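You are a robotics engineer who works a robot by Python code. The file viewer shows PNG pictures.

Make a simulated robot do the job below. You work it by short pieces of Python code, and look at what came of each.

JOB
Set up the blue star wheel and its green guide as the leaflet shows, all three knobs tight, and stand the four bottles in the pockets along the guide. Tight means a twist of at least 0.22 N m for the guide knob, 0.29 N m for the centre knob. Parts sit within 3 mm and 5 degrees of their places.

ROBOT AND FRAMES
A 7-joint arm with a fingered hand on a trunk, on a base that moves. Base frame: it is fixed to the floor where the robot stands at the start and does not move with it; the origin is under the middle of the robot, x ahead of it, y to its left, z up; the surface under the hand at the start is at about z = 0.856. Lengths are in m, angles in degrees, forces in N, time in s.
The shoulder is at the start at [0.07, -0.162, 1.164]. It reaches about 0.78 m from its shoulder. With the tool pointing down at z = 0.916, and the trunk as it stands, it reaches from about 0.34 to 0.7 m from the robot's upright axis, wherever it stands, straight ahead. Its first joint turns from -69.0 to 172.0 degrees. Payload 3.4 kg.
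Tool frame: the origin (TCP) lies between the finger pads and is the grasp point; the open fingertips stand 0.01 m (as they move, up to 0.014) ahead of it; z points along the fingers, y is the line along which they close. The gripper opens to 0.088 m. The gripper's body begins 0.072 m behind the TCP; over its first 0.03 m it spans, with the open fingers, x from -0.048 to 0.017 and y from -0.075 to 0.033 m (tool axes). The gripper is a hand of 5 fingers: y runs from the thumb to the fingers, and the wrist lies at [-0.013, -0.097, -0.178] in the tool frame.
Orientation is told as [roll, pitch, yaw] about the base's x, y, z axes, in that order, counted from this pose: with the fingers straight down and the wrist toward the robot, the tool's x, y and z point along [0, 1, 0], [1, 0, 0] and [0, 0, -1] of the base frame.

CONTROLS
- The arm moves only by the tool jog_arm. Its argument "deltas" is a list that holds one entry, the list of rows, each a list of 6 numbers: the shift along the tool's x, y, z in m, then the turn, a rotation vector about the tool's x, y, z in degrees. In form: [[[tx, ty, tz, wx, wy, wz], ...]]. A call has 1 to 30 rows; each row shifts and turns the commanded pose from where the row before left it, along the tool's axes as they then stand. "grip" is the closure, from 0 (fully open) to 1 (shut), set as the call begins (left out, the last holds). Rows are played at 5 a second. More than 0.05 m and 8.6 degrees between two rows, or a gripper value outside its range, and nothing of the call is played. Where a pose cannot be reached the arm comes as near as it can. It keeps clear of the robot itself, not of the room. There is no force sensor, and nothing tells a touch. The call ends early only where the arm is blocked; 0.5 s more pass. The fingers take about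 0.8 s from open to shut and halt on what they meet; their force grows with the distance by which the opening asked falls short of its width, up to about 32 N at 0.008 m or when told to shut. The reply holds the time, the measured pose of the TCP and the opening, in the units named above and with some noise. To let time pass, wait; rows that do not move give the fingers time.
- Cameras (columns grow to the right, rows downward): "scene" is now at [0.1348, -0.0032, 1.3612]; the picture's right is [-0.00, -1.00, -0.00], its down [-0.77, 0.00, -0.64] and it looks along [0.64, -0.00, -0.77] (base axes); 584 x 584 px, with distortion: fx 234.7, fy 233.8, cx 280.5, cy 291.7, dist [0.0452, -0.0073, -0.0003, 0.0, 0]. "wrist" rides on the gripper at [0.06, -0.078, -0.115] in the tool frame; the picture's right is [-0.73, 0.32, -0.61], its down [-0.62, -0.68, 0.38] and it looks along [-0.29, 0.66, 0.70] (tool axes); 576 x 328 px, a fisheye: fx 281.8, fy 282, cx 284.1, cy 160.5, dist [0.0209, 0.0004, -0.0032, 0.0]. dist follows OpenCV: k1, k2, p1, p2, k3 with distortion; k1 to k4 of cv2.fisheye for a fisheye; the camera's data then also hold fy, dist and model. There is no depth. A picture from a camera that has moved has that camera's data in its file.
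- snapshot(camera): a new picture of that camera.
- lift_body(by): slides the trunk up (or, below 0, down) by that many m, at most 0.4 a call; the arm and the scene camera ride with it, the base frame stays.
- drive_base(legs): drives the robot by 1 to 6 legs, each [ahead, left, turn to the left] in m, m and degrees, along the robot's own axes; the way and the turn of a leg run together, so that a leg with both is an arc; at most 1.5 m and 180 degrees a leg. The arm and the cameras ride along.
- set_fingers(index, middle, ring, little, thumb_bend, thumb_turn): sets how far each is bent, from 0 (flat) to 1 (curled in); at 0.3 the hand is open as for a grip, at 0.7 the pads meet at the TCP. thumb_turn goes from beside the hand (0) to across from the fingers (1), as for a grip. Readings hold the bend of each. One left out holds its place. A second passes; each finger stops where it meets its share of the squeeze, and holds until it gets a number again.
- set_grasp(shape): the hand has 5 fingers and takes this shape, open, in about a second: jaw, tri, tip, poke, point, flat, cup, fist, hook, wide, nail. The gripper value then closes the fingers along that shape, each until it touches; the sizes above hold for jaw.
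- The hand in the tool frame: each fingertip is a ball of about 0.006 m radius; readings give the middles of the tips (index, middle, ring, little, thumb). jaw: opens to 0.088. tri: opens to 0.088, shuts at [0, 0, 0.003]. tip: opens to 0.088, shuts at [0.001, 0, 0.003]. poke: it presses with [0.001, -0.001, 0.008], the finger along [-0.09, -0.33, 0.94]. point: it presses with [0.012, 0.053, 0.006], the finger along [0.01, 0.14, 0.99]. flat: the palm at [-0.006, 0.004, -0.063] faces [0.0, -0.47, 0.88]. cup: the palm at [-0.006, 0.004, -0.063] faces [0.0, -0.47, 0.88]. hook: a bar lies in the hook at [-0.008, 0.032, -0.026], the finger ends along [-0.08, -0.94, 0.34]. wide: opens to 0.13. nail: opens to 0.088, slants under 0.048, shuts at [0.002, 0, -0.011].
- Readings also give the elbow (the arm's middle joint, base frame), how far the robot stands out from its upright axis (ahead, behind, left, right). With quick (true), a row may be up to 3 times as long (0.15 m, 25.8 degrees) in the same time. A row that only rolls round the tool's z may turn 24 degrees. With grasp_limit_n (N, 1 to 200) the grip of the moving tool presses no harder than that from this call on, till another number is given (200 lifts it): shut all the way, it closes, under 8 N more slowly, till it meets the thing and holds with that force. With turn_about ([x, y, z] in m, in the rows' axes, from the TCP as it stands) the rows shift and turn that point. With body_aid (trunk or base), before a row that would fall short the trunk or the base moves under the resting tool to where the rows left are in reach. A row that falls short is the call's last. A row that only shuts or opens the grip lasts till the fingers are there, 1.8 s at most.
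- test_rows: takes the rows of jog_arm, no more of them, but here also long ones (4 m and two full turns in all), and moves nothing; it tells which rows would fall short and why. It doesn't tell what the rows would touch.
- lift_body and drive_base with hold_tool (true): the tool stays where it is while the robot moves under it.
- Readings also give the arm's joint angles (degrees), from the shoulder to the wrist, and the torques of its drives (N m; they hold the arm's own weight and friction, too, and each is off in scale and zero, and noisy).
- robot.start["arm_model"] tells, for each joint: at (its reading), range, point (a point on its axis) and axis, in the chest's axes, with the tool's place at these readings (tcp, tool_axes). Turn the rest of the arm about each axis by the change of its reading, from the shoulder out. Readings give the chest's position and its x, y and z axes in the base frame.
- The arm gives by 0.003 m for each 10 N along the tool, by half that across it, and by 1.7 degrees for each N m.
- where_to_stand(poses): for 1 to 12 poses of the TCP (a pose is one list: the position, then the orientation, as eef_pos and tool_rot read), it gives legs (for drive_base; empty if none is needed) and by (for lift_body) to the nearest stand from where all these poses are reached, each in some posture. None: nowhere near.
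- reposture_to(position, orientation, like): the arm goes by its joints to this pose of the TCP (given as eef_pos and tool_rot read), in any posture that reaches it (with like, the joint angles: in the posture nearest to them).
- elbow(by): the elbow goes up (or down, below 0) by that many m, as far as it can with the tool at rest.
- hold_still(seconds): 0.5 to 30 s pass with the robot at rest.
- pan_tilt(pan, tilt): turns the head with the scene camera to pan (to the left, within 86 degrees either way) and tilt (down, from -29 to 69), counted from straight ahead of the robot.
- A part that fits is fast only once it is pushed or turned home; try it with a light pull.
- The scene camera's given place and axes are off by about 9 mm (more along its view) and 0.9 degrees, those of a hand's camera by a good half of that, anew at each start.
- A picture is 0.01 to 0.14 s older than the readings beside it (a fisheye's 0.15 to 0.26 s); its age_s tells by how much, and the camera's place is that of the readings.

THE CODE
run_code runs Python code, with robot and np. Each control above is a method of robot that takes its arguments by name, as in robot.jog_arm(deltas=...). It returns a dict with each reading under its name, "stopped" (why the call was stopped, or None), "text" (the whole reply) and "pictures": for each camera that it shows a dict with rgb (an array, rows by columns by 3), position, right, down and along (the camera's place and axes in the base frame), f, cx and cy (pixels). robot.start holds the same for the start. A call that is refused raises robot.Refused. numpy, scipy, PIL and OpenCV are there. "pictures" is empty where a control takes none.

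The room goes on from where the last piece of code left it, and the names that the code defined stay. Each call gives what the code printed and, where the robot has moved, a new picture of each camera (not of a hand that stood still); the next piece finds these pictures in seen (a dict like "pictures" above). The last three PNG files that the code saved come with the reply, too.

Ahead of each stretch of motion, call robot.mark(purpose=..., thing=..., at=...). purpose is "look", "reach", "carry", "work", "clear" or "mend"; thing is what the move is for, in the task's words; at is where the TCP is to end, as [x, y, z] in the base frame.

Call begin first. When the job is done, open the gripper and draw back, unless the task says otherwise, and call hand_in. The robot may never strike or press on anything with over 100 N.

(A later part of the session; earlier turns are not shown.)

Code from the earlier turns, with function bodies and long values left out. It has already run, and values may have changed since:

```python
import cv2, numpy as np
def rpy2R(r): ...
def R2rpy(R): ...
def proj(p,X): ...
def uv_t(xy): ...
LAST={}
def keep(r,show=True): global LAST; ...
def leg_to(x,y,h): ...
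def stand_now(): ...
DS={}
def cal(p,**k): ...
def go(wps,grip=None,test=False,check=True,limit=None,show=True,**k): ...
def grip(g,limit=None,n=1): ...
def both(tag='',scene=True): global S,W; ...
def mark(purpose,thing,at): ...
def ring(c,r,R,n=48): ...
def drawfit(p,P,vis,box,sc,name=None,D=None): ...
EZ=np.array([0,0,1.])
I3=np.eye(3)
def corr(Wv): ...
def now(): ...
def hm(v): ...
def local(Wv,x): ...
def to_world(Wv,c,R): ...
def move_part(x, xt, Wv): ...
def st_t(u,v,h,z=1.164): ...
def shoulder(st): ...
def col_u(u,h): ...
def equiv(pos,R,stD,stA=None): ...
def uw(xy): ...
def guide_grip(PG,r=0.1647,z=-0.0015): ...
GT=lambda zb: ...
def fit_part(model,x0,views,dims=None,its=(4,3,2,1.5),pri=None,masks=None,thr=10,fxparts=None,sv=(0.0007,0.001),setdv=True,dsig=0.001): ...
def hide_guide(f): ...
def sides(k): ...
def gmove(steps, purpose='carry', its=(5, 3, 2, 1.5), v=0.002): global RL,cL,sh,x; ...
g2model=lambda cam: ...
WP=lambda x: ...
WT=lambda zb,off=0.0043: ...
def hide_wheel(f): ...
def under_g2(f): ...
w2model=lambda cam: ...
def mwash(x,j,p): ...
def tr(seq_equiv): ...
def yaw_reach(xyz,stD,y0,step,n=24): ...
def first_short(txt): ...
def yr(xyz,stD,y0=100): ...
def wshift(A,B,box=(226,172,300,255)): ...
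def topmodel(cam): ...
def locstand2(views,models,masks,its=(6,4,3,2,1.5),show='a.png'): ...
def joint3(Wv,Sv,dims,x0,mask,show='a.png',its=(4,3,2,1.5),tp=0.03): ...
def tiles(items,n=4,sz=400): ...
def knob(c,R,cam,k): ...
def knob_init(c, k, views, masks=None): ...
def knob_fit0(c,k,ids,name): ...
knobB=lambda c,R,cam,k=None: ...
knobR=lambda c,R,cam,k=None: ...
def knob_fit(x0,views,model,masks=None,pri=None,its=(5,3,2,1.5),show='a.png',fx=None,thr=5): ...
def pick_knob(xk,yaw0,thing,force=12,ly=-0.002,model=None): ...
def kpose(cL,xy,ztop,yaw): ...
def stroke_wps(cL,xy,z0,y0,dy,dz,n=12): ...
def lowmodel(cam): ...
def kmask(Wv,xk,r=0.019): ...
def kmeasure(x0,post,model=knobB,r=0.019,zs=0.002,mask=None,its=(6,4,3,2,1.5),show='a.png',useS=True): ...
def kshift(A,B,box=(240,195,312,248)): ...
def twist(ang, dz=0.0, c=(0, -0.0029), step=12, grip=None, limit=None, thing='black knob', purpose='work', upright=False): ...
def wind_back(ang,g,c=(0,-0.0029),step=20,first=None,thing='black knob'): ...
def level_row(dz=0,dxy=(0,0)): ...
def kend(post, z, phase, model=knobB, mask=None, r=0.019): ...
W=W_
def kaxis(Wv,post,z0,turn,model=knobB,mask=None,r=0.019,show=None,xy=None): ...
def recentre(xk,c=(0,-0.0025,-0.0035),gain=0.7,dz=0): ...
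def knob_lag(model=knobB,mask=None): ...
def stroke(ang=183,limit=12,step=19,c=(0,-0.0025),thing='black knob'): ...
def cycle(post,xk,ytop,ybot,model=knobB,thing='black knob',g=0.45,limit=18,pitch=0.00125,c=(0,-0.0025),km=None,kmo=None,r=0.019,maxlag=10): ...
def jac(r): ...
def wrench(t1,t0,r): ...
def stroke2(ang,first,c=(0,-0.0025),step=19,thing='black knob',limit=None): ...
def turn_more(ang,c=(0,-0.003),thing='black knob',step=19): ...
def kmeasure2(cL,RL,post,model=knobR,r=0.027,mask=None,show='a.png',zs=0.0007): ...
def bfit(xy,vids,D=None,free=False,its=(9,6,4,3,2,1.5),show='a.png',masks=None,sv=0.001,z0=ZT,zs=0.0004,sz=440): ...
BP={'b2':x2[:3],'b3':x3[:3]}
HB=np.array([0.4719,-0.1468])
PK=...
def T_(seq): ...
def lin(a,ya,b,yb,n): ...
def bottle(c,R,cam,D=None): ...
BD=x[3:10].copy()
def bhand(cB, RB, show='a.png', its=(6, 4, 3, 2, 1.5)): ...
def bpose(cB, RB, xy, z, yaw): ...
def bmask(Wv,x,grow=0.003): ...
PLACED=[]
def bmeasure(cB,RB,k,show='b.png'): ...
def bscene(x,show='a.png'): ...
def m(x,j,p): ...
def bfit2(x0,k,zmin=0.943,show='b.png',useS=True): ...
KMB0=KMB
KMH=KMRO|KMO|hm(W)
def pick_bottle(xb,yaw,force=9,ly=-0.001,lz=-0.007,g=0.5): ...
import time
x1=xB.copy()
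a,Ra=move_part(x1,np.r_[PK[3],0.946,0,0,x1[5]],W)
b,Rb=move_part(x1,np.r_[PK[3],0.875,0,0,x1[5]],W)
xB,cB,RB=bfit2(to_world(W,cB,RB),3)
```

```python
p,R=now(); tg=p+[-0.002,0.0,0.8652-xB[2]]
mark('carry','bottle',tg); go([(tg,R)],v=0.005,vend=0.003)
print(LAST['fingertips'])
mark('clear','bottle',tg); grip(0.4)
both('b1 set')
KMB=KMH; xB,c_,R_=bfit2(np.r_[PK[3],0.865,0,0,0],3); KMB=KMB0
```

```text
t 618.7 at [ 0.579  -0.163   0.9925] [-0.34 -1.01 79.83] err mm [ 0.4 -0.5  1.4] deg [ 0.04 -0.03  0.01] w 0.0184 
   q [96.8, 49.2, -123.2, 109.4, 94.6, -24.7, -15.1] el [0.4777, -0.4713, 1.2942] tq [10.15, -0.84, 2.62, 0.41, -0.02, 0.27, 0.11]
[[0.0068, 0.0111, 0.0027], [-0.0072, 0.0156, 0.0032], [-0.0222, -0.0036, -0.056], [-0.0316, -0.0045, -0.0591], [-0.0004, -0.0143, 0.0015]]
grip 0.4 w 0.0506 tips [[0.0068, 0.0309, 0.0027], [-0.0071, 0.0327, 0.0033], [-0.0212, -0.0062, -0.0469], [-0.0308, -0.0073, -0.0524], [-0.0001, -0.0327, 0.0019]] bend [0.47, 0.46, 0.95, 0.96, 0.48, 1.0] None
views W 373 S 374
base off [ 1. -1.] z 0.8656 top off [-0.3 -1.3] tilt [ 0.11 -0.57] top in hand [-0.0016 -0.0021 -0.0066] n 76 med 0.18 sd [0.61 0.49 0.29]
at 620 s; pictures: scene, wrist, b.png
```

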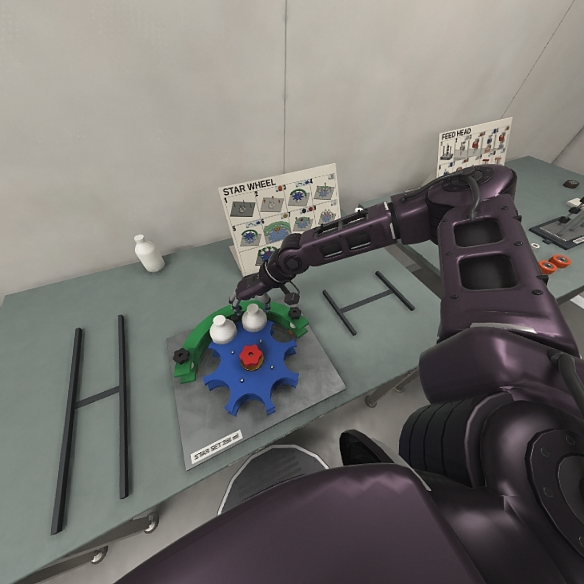

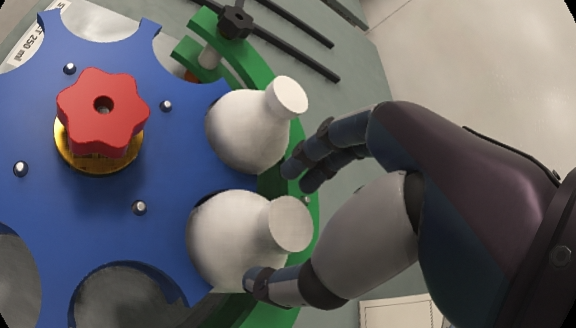

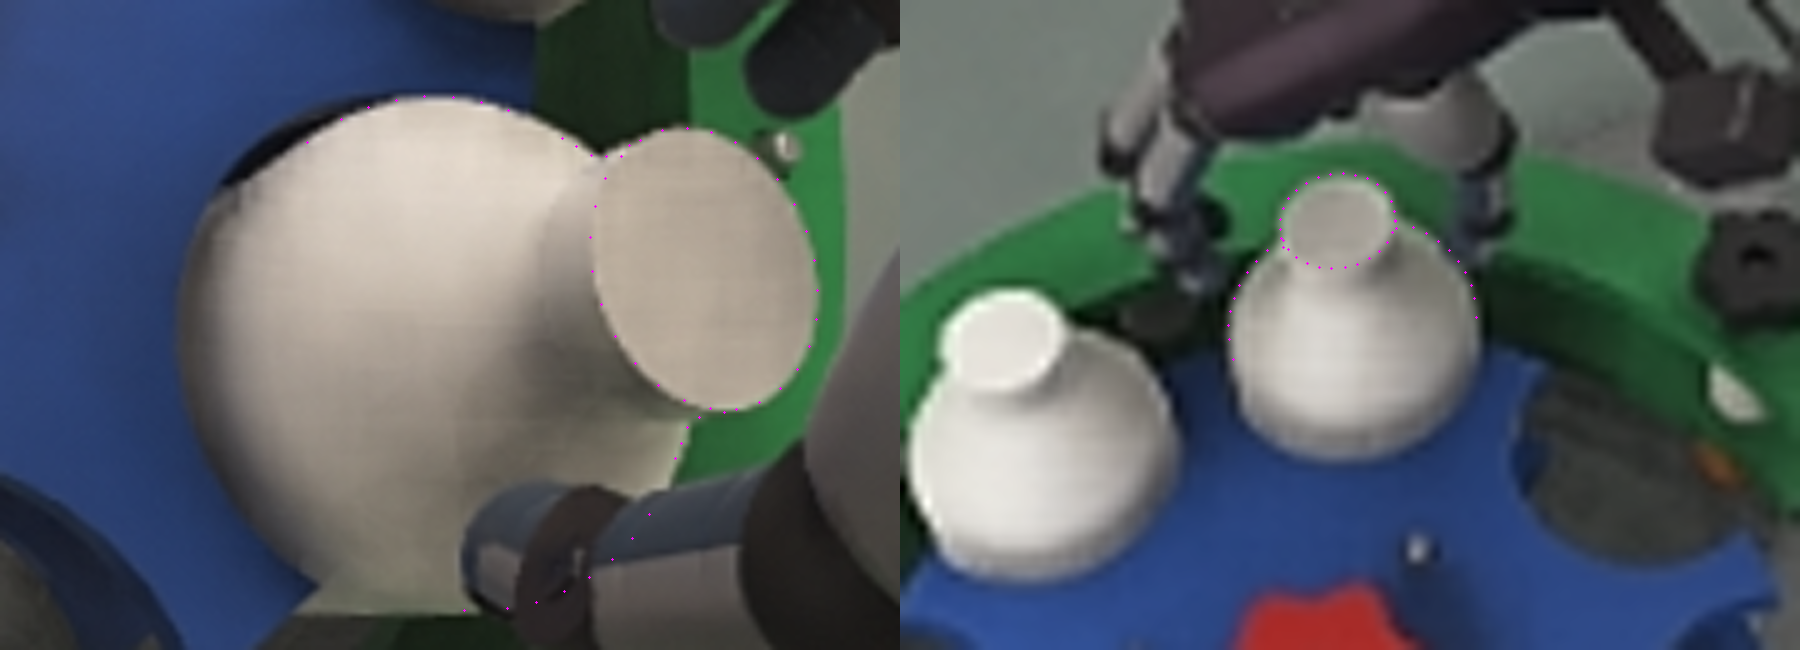

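```python
PLACED.append(np.r_[PK[3],0.865])
NOW0=now(); STA=stand_now(); p,R=now(); print(uv_t(HB),uv_t(PK[1]),uv_t(PK[4]))
def E(seq,st): return [equiv(a,b,st,STA) for a,b in seq]
def Y(y): return rpy2R((0,0,y))
for (u,v,h) in [(-0.10,-0.17,13),(-0.12,-0.15,13),(-0.13,-0.12,13),(-0.13,-0.2,13),(-0.10,-0.10,5),(-0.10,-0.05,13),(-0.11,-0.15,0)]:
    st=st_t(u,v,h,STA[3]); sh_=shoulder(st); b=BP['b3'][:2]; dirn=np.degrees(np.arctan2(*(b-sh_)[::-1]))
    out=[]
    for yq in (80,110):
        yp=round(dirn)
        s=E([(np.r_[b,1.05],Y(yp)),(np.r_[b,0.978],Y(yp)),(np.r_[b,1.01],Y(yp))]+lin(np.r_[b-[0.03,0],1.09],yp,np.r_[PK[4],1.11],yq,5)+[(np.r_[PK[4],z],Y(yq)) for z in (1.07,1.03,0.99)],st)
        s=[(p+[0,0,0.05],R)]+lin(p+[0,0,0.05],80,s[0][0],R2rpy(s[0][1])[2],3)[:-1]+s
        out.append(T_(s))
    print((u,v,h),'col %.3f'%col_u(u,h),'d b3 %.3f P4 %.3f dir %.0f'%(np.linalg.norm(b-sh_),np.linalg.norm(PK[4]-sh_),dirn),out)
```

```text
[ 0.162  -0.0001] [0.2038 0.1019] [ 0.2047 -0.1018]
(-0.1, -0.17, 13) col -0.170 d b3 0.605 P4 0.327 dir -9 ['every row is in reach', 'every row is in reach']
(-0.12, -0.15, 13) col -0.190 d b3 0.631 P4 0.329 dir -10 ['every row is in reach', 'every row is in reach']
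(-0.13, -0.12, 13) col -0.200 d b3 0.653 P4 0.319 dir -12 ['every row is in reach', 'every row is in reach']
(-0.13, -0.2, 13) col -0.200 d b3 0.623 P4 0.370 dir -6 ['every row is in reach', 'every row is in reach']
(-0.1, -0.1, 5) col -0.150 d b3 0.651 P4 0.307 dir -13 ['every row is in reach', 'every row is in reach']
(-0.1, -0.05, 13) col -0.170 d b3 0.660 P4 0.259 dir -19 ['would fall short: row 5, 11, 12, 13, 14 (row 5: the arm is stretched; short by 0.012 m and 0.0 degrees; anothe', 'would fall short: row 5 (row 5: the arm is stretched; short by 0.012 m and 0.0 degrees; another posture of the']
(-0.11, -0.15, 0) col -0.148 d b3 0.652 P4 0.358 dir -8 ['every row is in reach', 'every row is in reach']
at 620 s; pictures: scene, wrist
```

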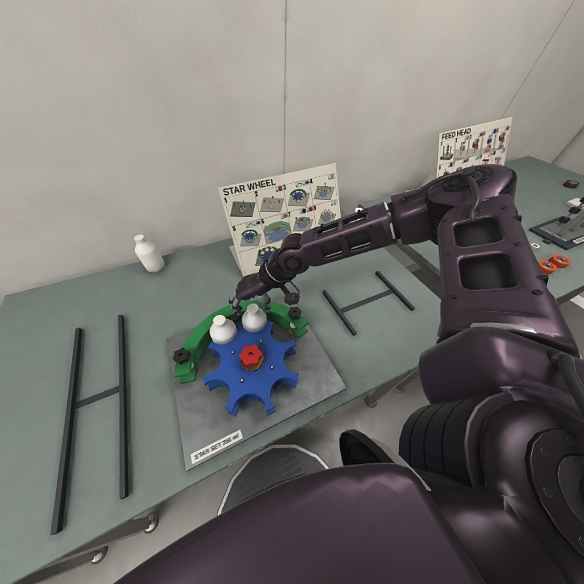

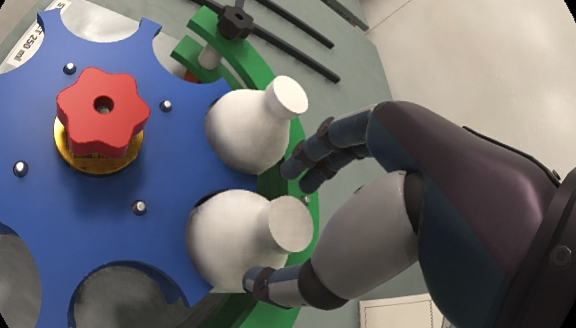

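```python
p,R=now(); mark('clear','bottle',p+[0,0,0.06]); go([(p+[0,0,0.06],Y(75))],v=0.03)
st=st_t(-0.115,-0.16,12.2,STA[3]); leg=leg_to(*st[:3]); print(leg)
mark('reach','bottle',np.r_[BP['b3'][:2],1.012]); keep(robot.drive_base(legs=[leg]))
CURSTAND=7; DS[7]=DS[6].copy(); both('stand R')
print(DS[6],LAST['stopped'],LAST['robot x, y, heading'])
```

```text
t 622.0 at [ 0.5798 -0.1635  1.05  ] [ 0.03 -0.01 75.2 ] err mm [ 0.6 -0.7 -2.1] deg [0.02 0.02 0.2 ] w 0.0507 
   q [105.7, 50.9, -122.6, 114.1, 94.1, -30.7, -4.8] el [0.4677, -0.4804, 1.3279] tq [10.22, -2.14, 3.24, -0.22, 0.11, 0.52, 0.14]
[0.08234979797142118, -0.22555479495571132, 0.0]
t 624.0 pos [0.708, -0.3661, 1.0501] rot [-0.1, 0.1, 74.9] w 0.0507 q [105.8, 50.6, -122.6, 114.2, 93.9, -30.7, -4.4] stop None
views W 375 S 376
[-0.001  -0.0002  0.0018] None [0.2387, -0.3618, 12.0]
at 624 s; pictures: scene, wrist
```

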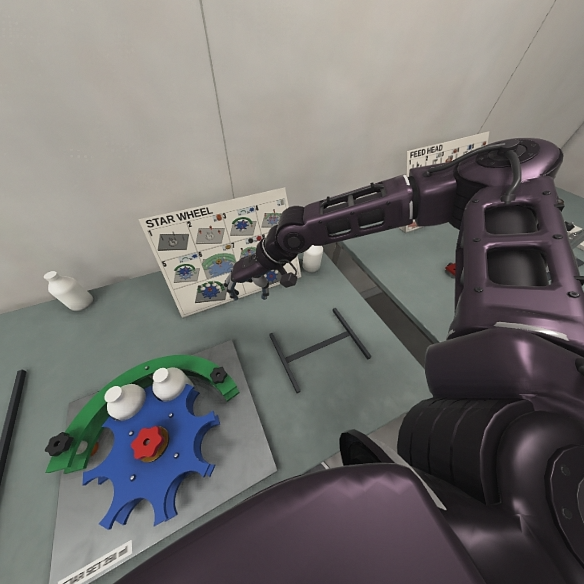

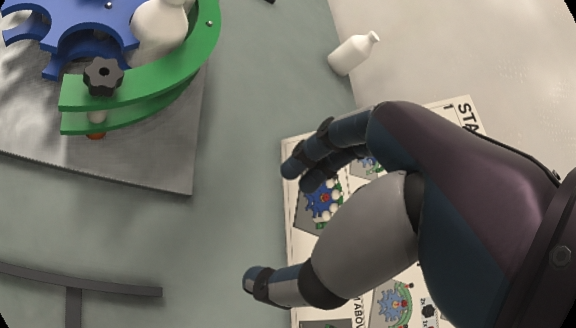

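```python
def pmask(v):
    q=cal(v); m_=np.zeros(q['rgb'].shape[:2],np.uint8)
    for xp in PLACED:
        P=np.vstack([ring(xp[:3]+EZ*h,r+0.004,I3)[0] for h,r in ((0.076,BD[0]),(BD[1],BD[0]),(BD[6],BD[4]))])
        if ((P-q['position'])@q['along']).min()<0.02: continue
        cv2.fillPoly(m_,[cv2.convexHull(proj(q,P).astype(np.float32))[:,0].round().astype(np.int32)],1)
    return m_>0
locstand2([W,S],[topmodel]*2,[hm(W)|pmask(W),pmask(S)],its=(9,6,4,3,2,1.5))
q=cal(S); P,T,v=topmodel(q['position']); drawfit(q,P,v,(30,330,300,560),4,'b.png')
print(now()[0],LAST['eef_pos'])
p,R=now(); b=BP['b3']; Rg=Y(-10); tg=np.r_[b[:2],1.012]
wps=[(np.array([0.80,-0.53,1.05]),Y(30)),(np.r_[b[:2]-[0.03,0.002],1.042],Y(-6)),(tg,Rg)]
go(wps,test=True)
```

```text
stand [ 1.83 -2.36  0.09] dv [[0.41, -0.61, 1.7, -0.01, -0.01, -0.01], [-0.87, 0.86, 0.77, 0.06, -0.07, 0.14]] [154, 283] 0.12 0.9
[ 0.7099 -0.3689  1.0507] [0.708, -0.3661, 1.0501]
15 rows: every row is in reach
at 624 s; pictures: scene, wrist, a.png, b.png
```

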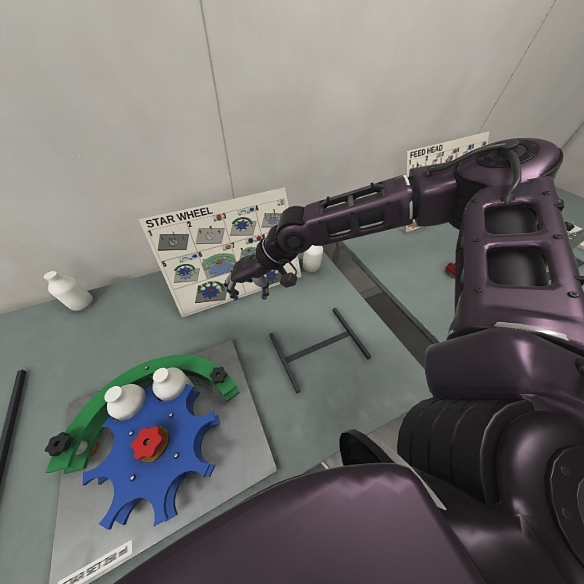

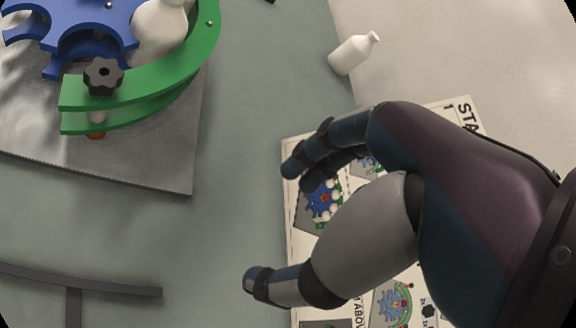

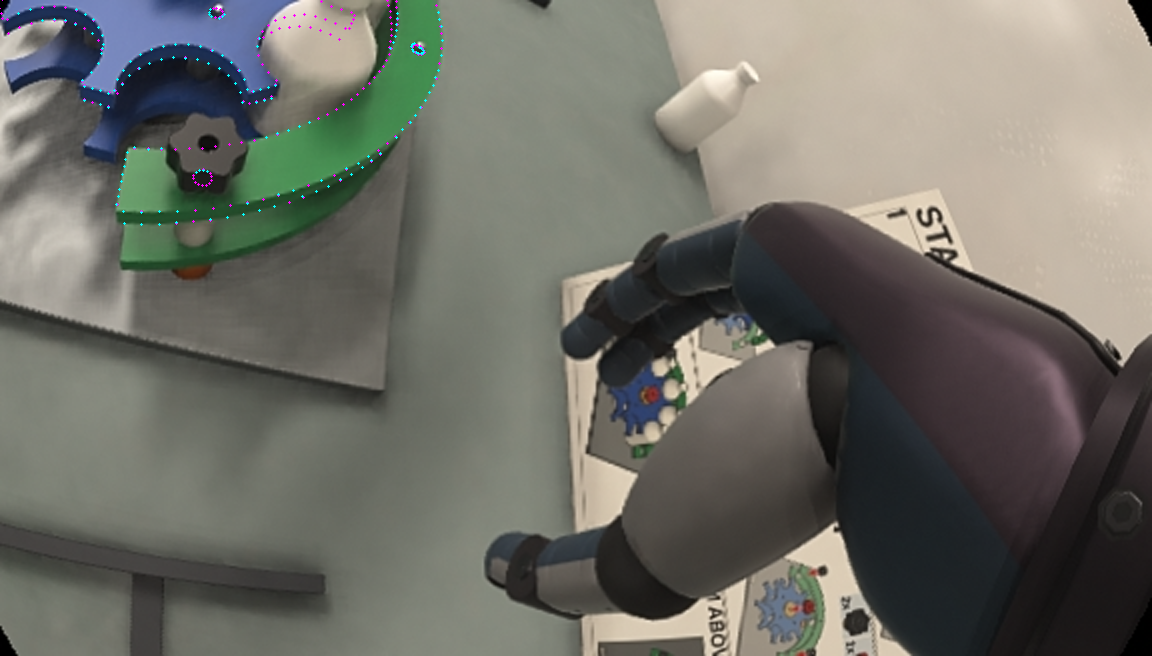

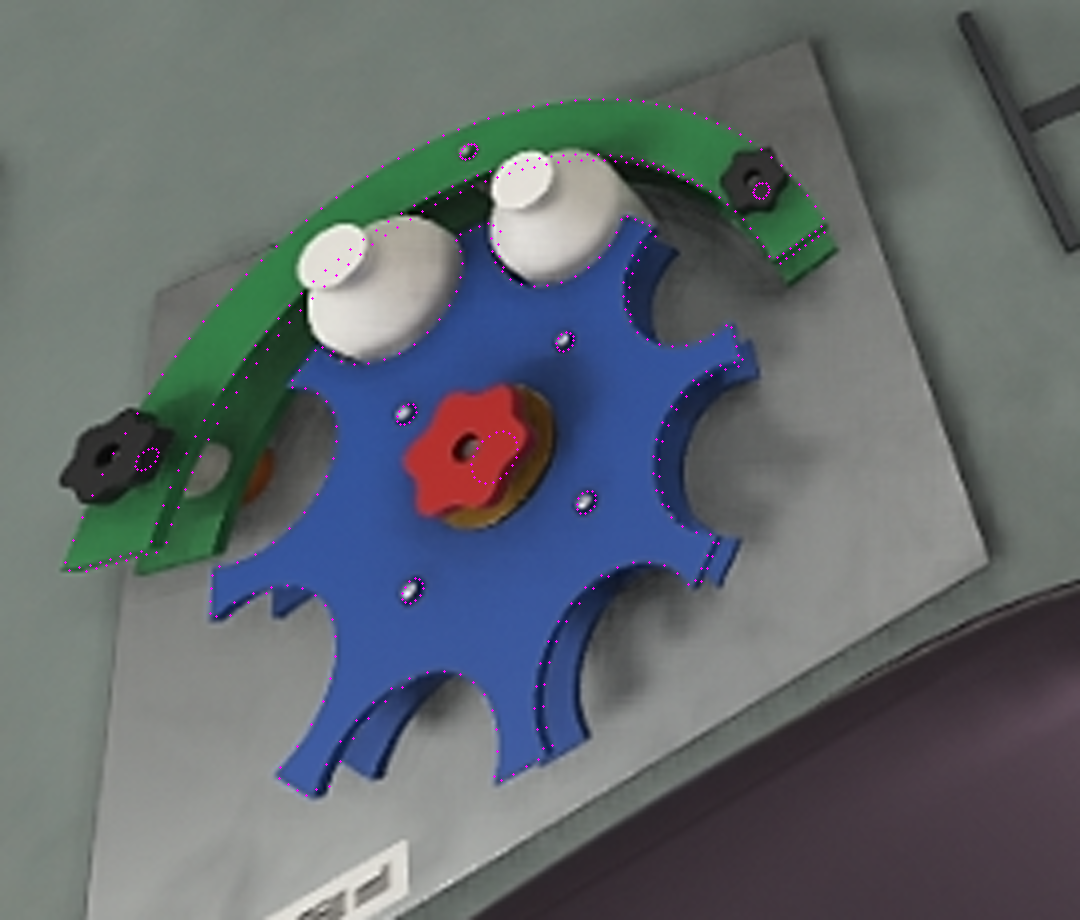

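```python
mark('reach','bottle',tg); go(wps,vend=0.005)
both('b3 hover')
xb=bfit(BP['b3'],[W['id']],masks=[KMH],sv=0.00005,zs=0.003,its=(8,5,3,2,1.5),sz=800)
print(local(W,np.r_[xb+[0,0,BD[6]],0,0,0])[0],corr(W))
```

```text
t 628.1 at [ 0.9563 -0.609   1.0122] [ 0.15  0.11 -9.82] err mm [-0.  -2.   0.2] deg [0.16 0.09 0.18] w 0.0508 
   q [90.6, 45.4, -116.0, 56.0, 77.7, -39.4, 46.4] el [0.6144, -0.6559, 1.2766] tq [12.86, 0.29, 2.45, -1.52, -0.19, 0.41, 0.03]
views W 377 S 378
bottle [ 0.9596 -0.6094  0.8541] [] [71] med 0.12 inl 0.97 sd [0.3  0.3  0.24] dv [[0.0, 0.0, -0.0]]
[0.0001 0.0034 0.0245] [0. 0. 0.]
at 628 s; pictures: scene, wrist, a.png
```

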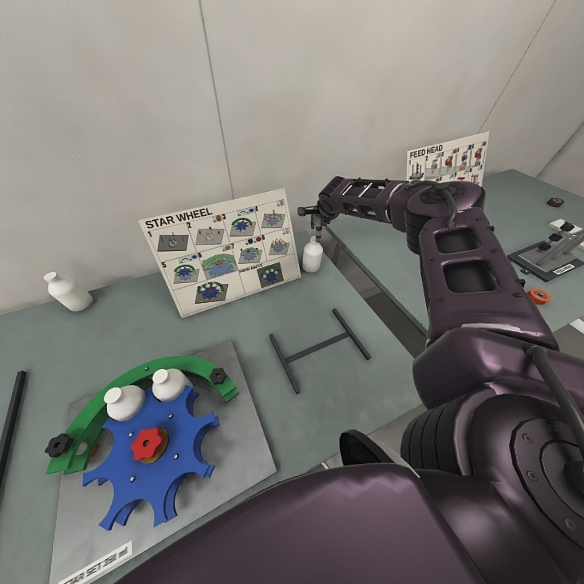

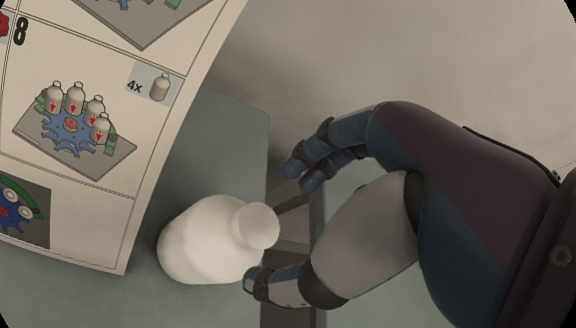

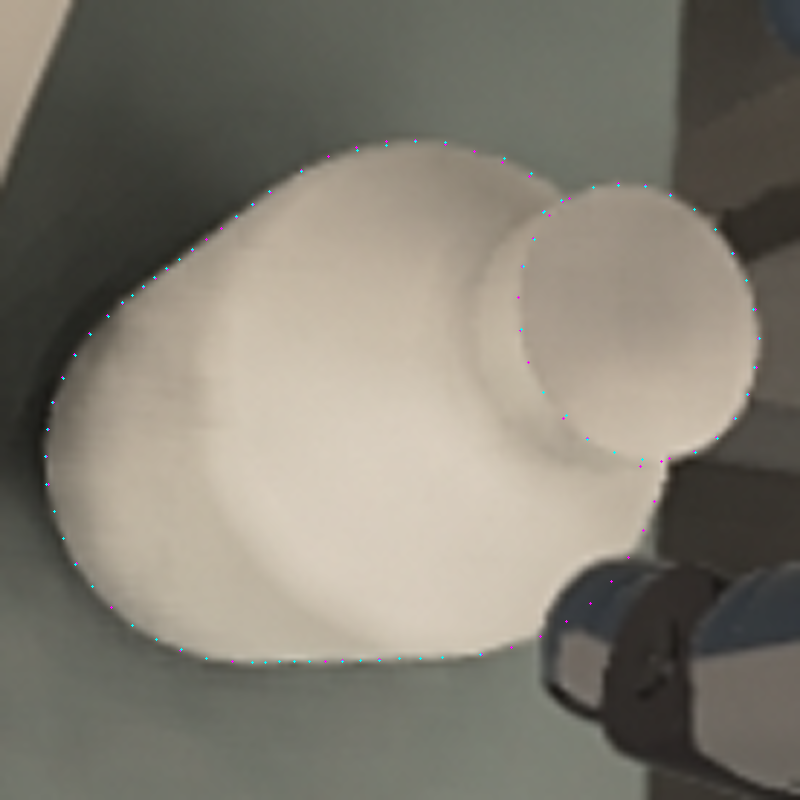

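```python
pick_bottle(xb,-10,lz=-0.008)
cB,RB=local(W,np.r_[xb[:3],0,0,0]); cB,RB=bhand(cB,RB)
p,R=now(); tg,Rg=bpose(cB,RB,PK[4],0.972,85); print(tg,R2rpy(Rg))
wps=[(p+[-0.002,-0.001,0.025],R),(np.array([0.85,-0.60,1.045]),Y(5)),(np.array([0.68,-0.43,1.115]),Y(45)),(tg+[0,0,0.02],Rg),(tg,Rg)]
go(wps,test=True); NOW0=now(); print(T_(wps+[(tg-[0,0,0.05],Rg),(tg-[0,0,0.11],Rg)]))
```

```text
t 629.3 at [ 0.9605 -0.6097  0.9796] [ 0.13  0.12 -9.92] err mm [-0.1 -0.2 -0.1] deg [0.15 0.1  0.08] w 0.0444 
   q [87.3, 42.4, -118.7, 50.6, 81.0, -34.8, 45.2] el [0.6188, -0.6453, 1.2586] tq [12.82, 0.0, 1.79, -1.38, -0.34, 0.51, 0.15]
grip 1.0 w 0.0248 tips [[0.0073, 0.0165, 0.0032], [-0.0065, 0.016, 0.0027], [-0.021, -0.0051, -0.0481], [-0.0301, -0.0068, -0.0523], [-0.001, -0.0201, 0.0027]] bend [0.6, 0.61, 0.96, 0.97, 0.57, 1.0] None
views W 379 S 380
in hand base [ 0.0005 -0.0024  0.127 ] top [ 0.0005 -0.0027 -0.0066] tilt [ 0.15 -0.04] n 58 med 0.17 inl 0.97 sd [0.12 0.11 0.34]
[ 0.5371 -0.2335  1.099 ] [-0.0253  0.1329 85.    ]
19 rows: every row is in reach
every row is in reach
at 631 s; pictures: scene, wrist, a.png
```

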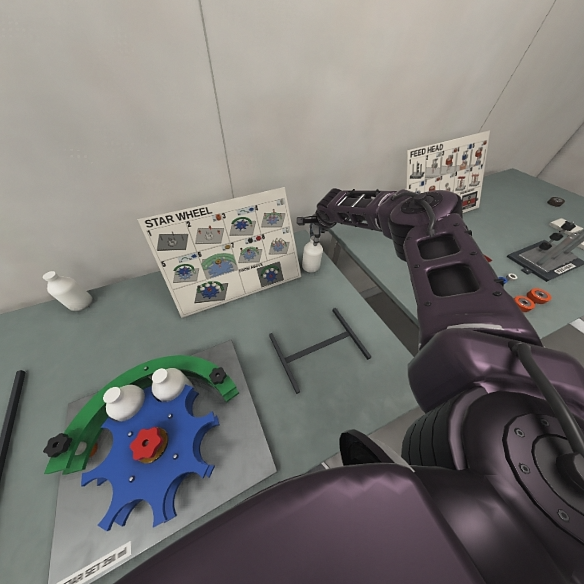

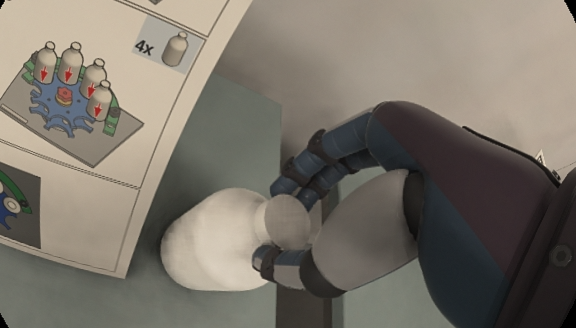

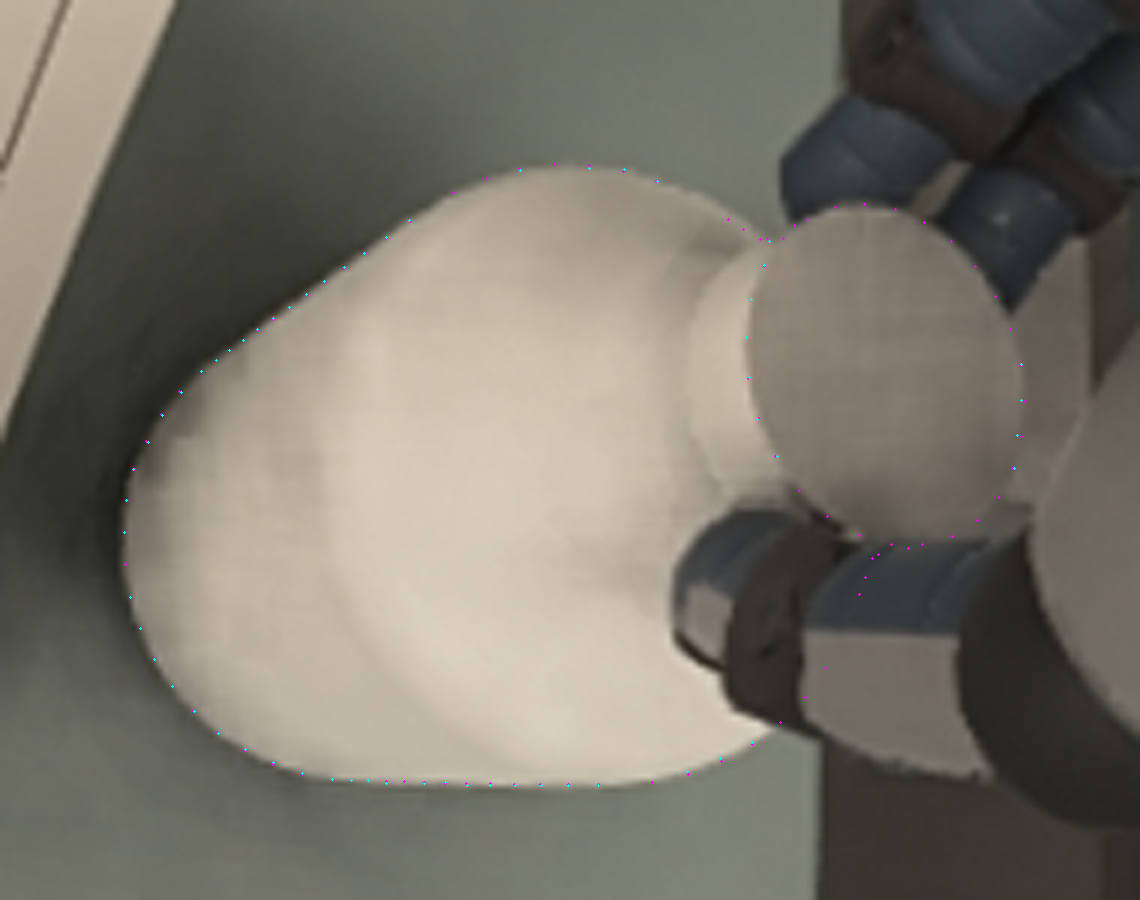

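```python
wps[1]=(np.array([0.85,-0.613,1.045]),Y(3))
mark('carry','bottle',tg); go(wps,v=0.035,vend=0.004)
keep(robot.hold_still(seconds=0.5),False)
both('b3 over pocket')
xB,cB,RB=bmeasure(cB,RB,4); bscene(xB); print(LAST['fingertips'])
```

```text
t 635.6 at [ 0.5372 -0.232   1.0958] [-0.11  0.5  84.61] err mm [ 0.1  1.5 -3.2] deg [-0.37 -0.05 -0.39] w 0.0219 
   q [106.5, 24.4, -109.2, 136.1, 61.6, -44.3, 53.2] el [0.6404, -0.5518, 1.3614] tq [9.57, 0.52, 2.87, 0.08, -0.42, 0.37, 0.14]
views W 381 S 382
in hand base [ 0.0023 -0.0013  0.1266] top [ 0.001  -0.0016 -0.007 ] tilt [-0.27  0.49] n 50 med 0.09 inl 0.98 sd [0.11 0.13 0.31]
loc 381 [-1.41  1.77  0.21 -0.05 -0.05  0.15] 167 0.14 0.93 [0.49 0.34 0.33]
base off mm [-2.9  3.8] z 0.9698 top off [-1.9  4.6]
scene says shift [ 0.2 -0.5] sd [0.15 0.15] 59 0.1
[[0.0089, 0.0154, 0.0034], [-0.0084, 0.0151, 0.0021], [-0.0208, -0.0034, -0.0549], [-0.031, -0.0045, -0.0589], [-0.0001, -0.0189, 0.0015]]
at 636 s; pictures: scene, wrist, b.png, a.png
```

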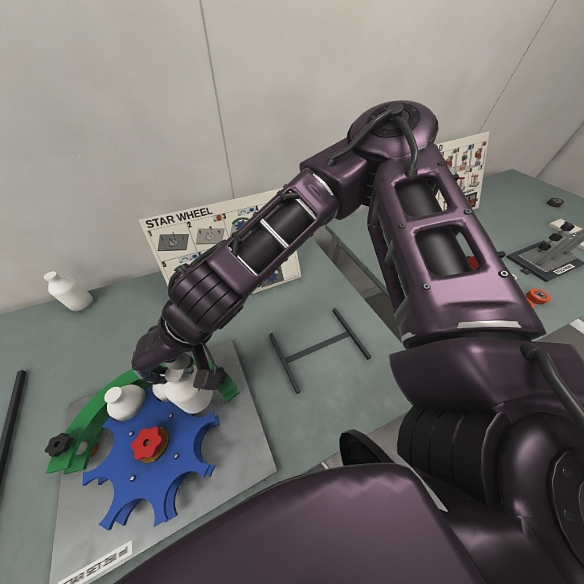

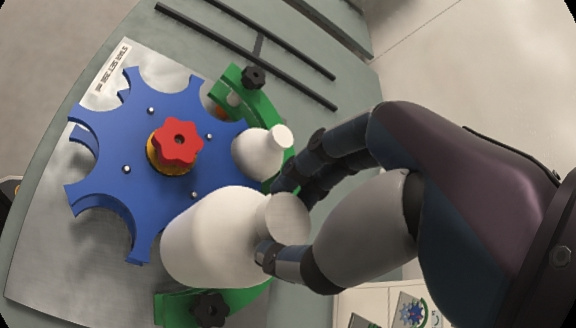

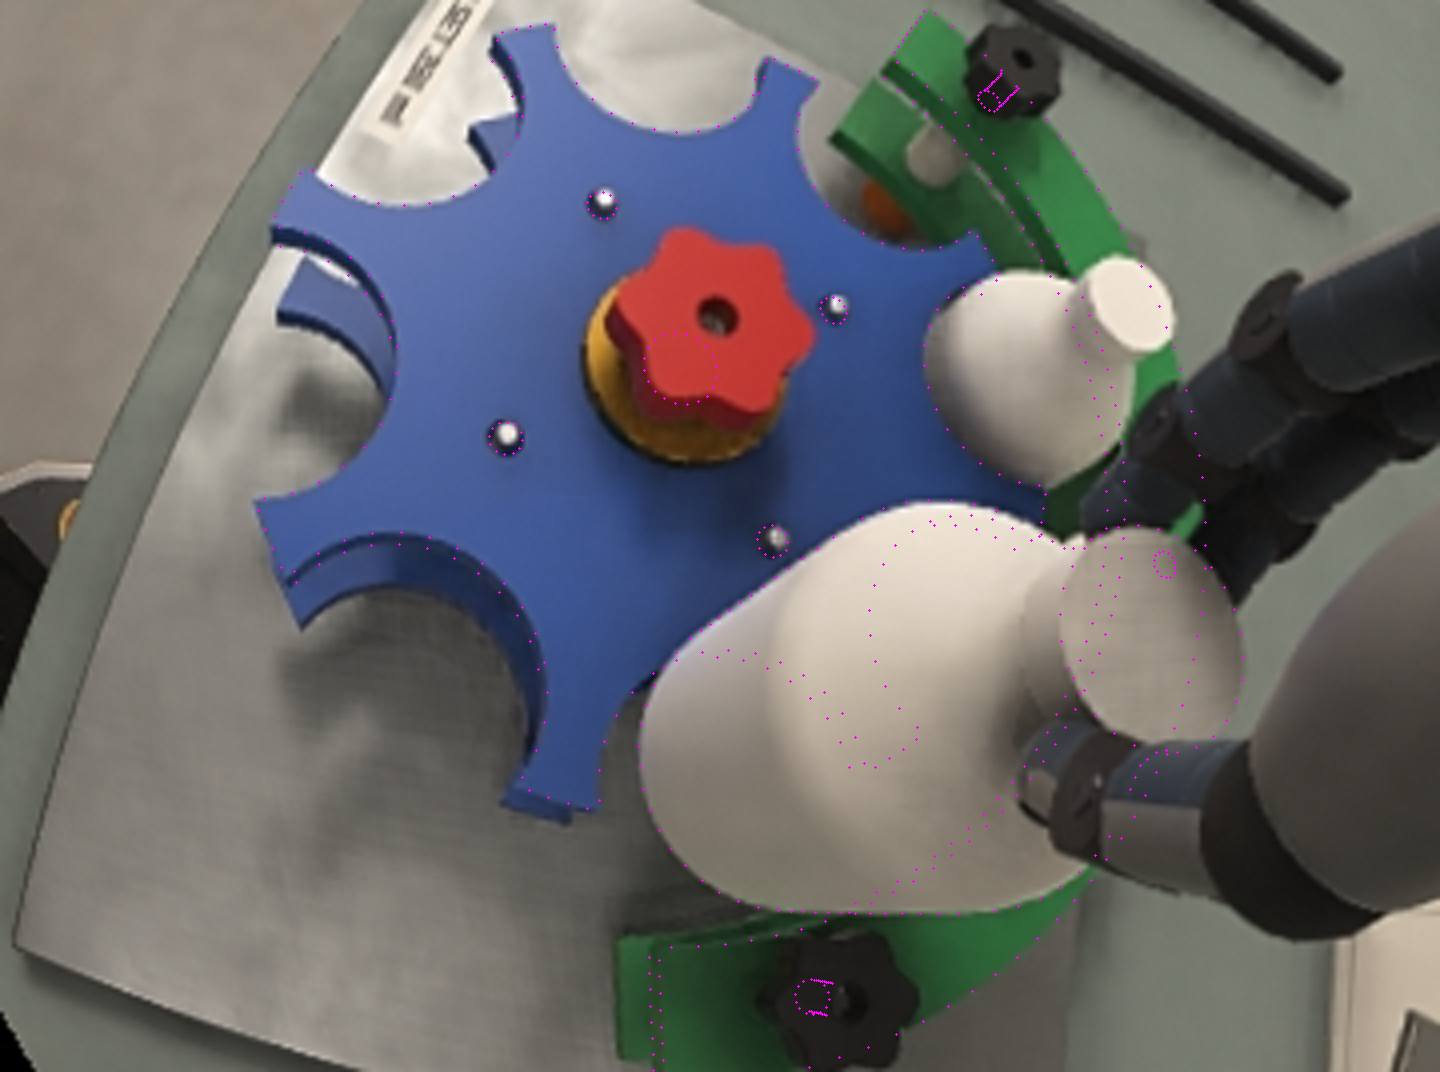

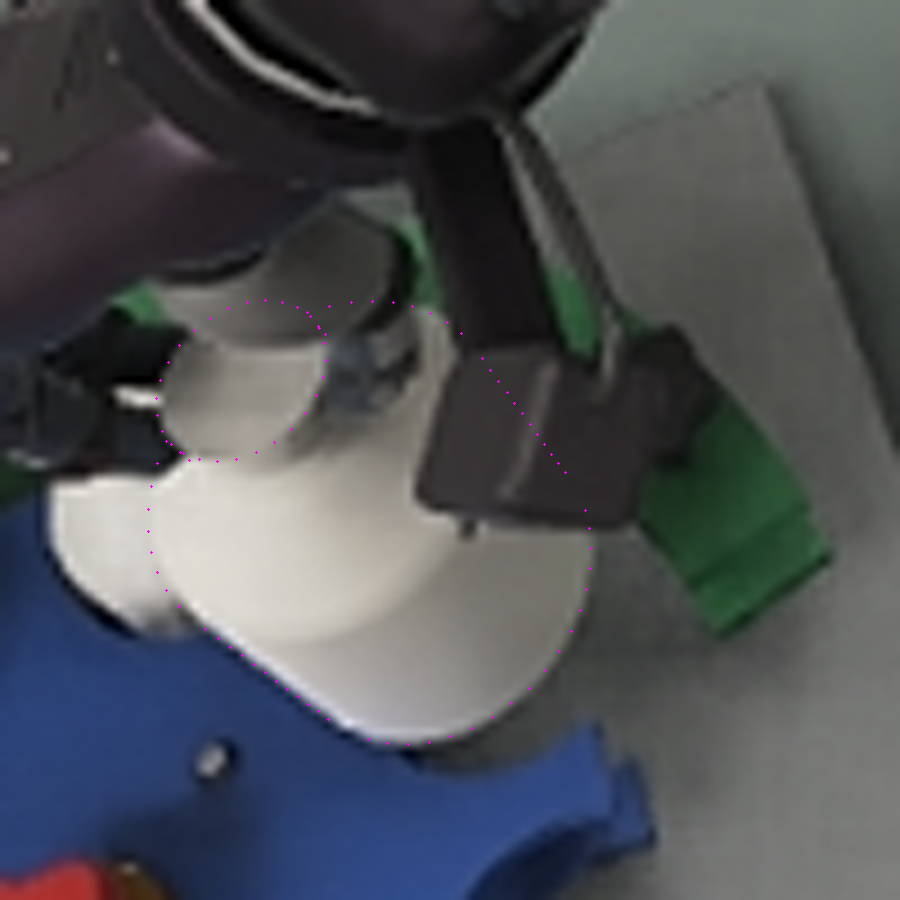

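```python
x1=xB.copy(); x1[:2]+=[0.0001,-0.0002]; x1[3:5]*=0.7; T4=PK[4]+[-0.0003,0.0004]
a,Ra=move_part(x1,np.r_[T4+[-0.0005,0.0007],0.960,0,0,x1[5]],W); b,Rb=move_part(x1,np.r_[T4,0.946,0,0,x1[5]],W)
mark('carry','bottle',b-[0,0,0.081]); go([(a,Ra),(b,Rb)],v=0.007,vend=0.002,blend=0.002)
both('b3 at mouth'); xB,cB,RB=bmeasure(cB,RB,4); bscene(xB); print(LAST['fingertips'])
```

```text
t 637.8 at [ 0.5401 -0.2356  1.0726] [-0.55  0.03 84.46] err mm [1.1 0.1 0.2] deg [ 0.13 -0.17 -0.08] w 0.0219 
   q [101.9, 25.1, -110.8, 136.2, 54.9, -45.3, 54.3] el [0.6447, -0.5562, 1.3369] tq [9.67, 0.49, 2.81, 0.55, -0.39, 0.41, 0.1]
views W 383 S 384
in hand base [ 0.0022 -0.0012  0.127 ] top [ 0.0007 -0.0014 -0.0066] tilt [0.08 0.11] n 55 med 0.11 inl 0.96 sd [0.11 0.12 0.31]
loc 383 [-1.37  2.8   1.33 -0.05 -0.07  0.23] 199 0.11 0.93 [0.42 0.25 0.27]
base off mm [1.1 2.1] z 0.9469 top off [1.2 2.1]
scene says shift [-0.3 -0.9] sd [0.16 0.16] 61 0.1
[[0.0089, 0.0154, 0.0034], [-0.0084, 0.0151, 0.0021], [-0.0208, -0.0034, -0.0549], [-0.031, -0.0045, -0.0589], [-0.0001, -0.0189, 0.0015]]
at 638 s; pictures: scene, wrist, b.png, a.png
```

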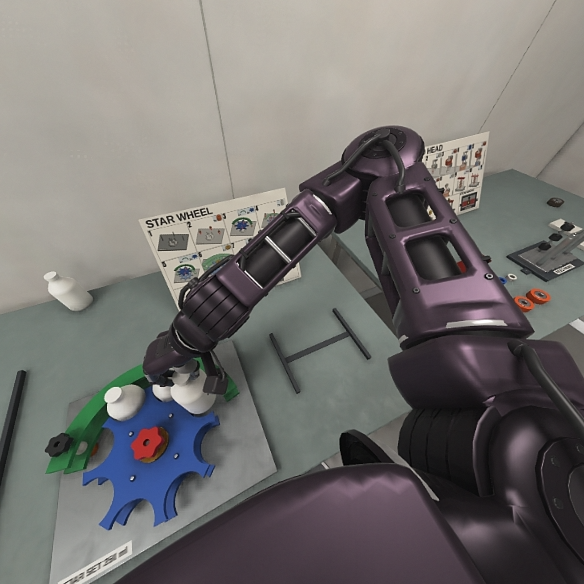

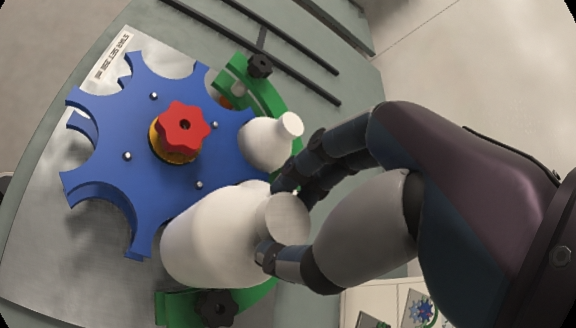

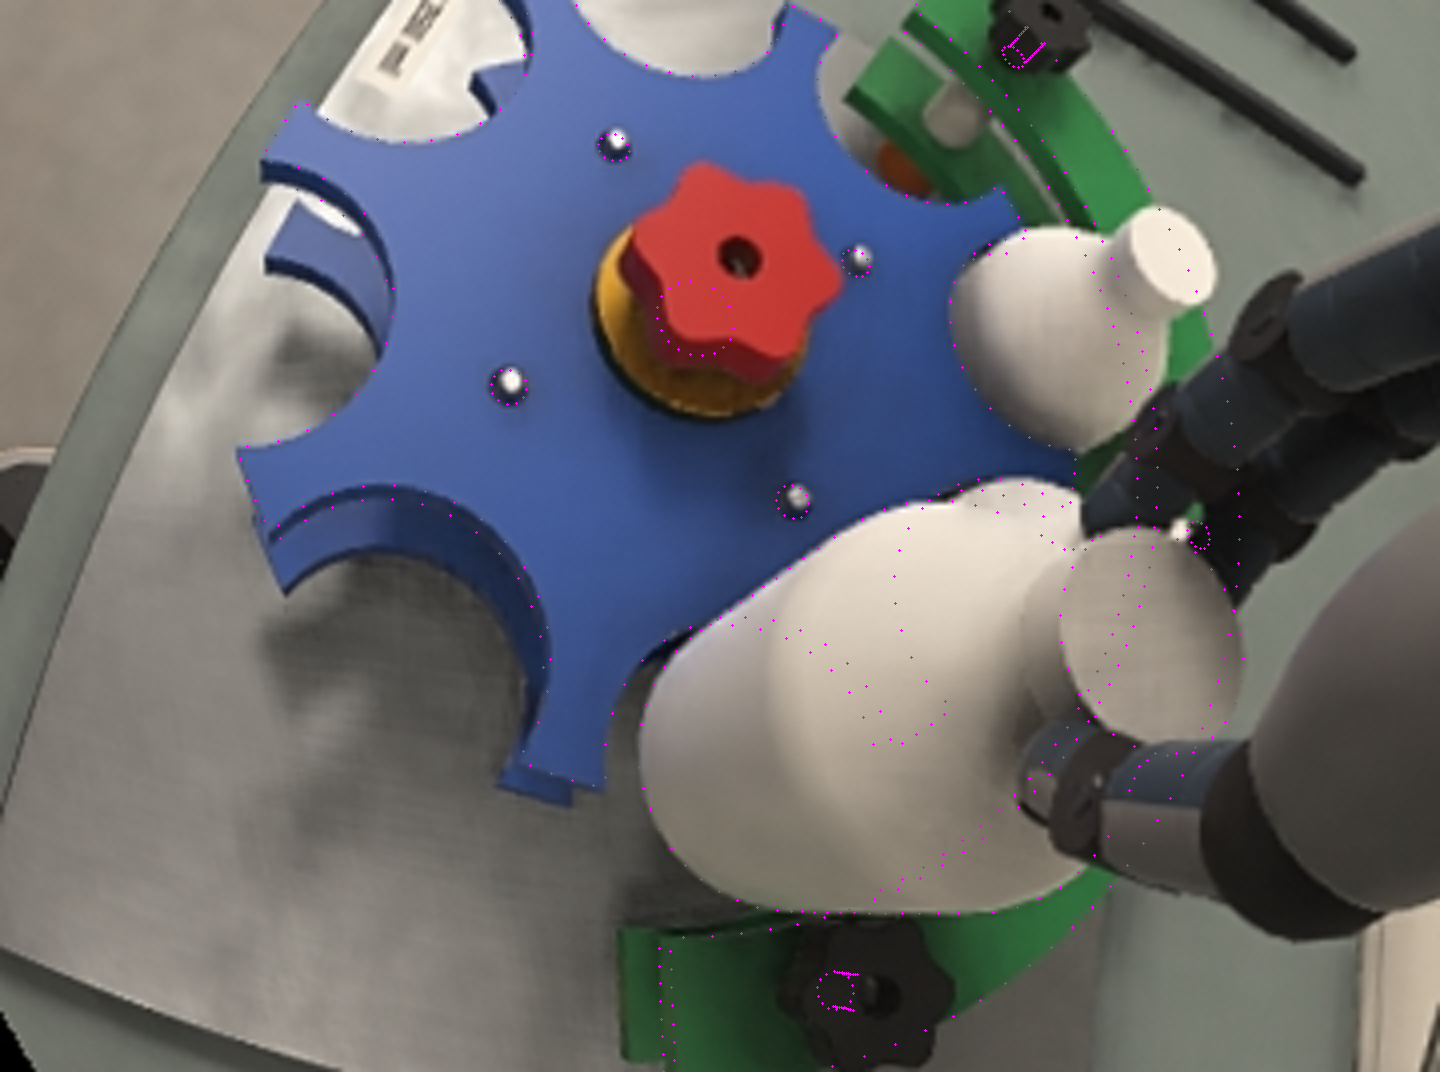

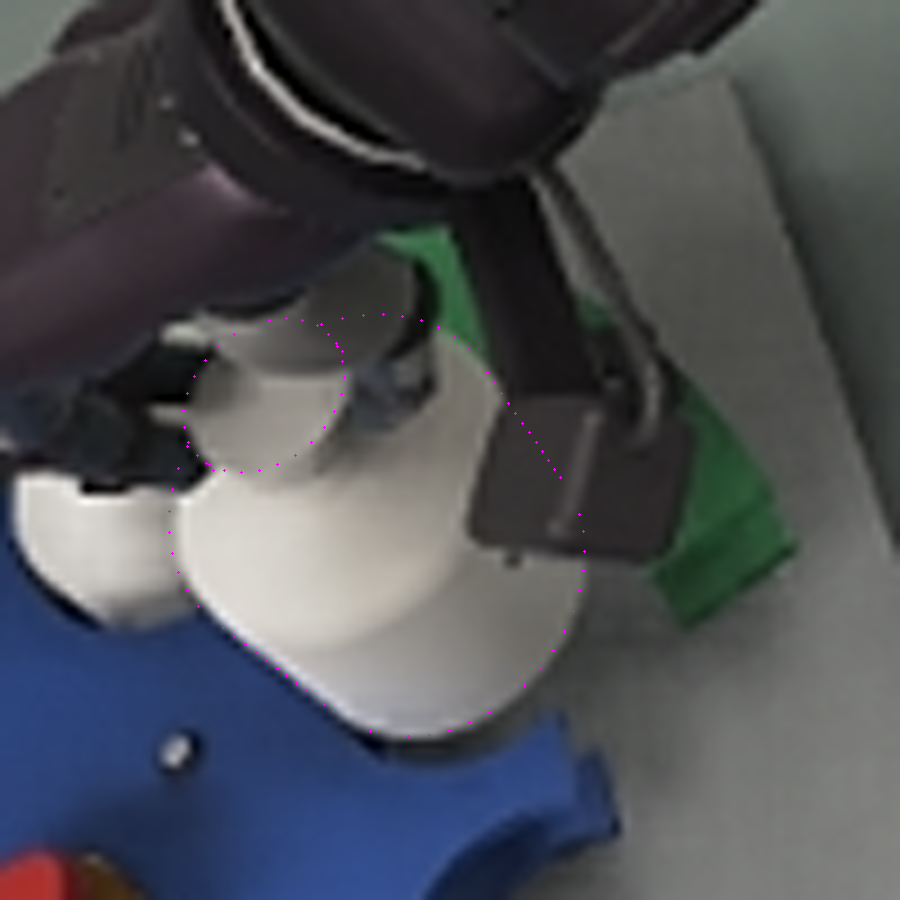

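```python
x1=xB.copy(); x1[:2]+=[-0.0001,-0.0004]; x1[3:5]*=0.6; T4=PK[4]+[-0.0002,0.0002]
a,Ra=move_part(x1,np.r_[T4,0.943,0,0,x1[5]],W); b,Rb=move_part(x1,np.r_[T4,0.875,0,0,x1[5]],W)
mark('carry','bottle',b-[0,0,0.01]); go([(a,Ra),(b,Rb)],v=0.009,vend=0.003,blend=0.001)
both('b3 lower'); xB,cB,RB=bfit2(to_world(W,cB,RB),4); print(LAST['fingertips'])
```

```text
t 640.3 at [ 0.5397 -0.235   1.0007] [-0.62 -0.06 84.49] err mm [ 0.9  2.1 -0. ] deg [ 0.1  -0.05  0.04] w 0.0189 
   q [89.6, 24.0, -115.7, 132.1, 39.4, -46.0, 56.0] el [0.6481, -0.5479, 1.2696] tq [10.2, 0.26, 2.65, 1.43, -0.22, 0.54, 0.05]
views W 385 S 386
base off [ 0.6 -3. ] z 0.8731 top off [-3.1  1.9] tilt [-2.1  -1.57] top in hand [ 0.0033 -0.0019 -0.0057] n 62 med 0.22 sd [0.49 0.41 0.33]
[[0.0059, 0.0135, 0.0037], [-0.0081, 0.0126, 0.0029], [-0.0221, -0.0046, -0.0559], [-0.031, -0.0045, -0.0589], [-0.0008, -0.0158, 0.0022]]
at 640 s; pictures: scene, wrist, b.png
```

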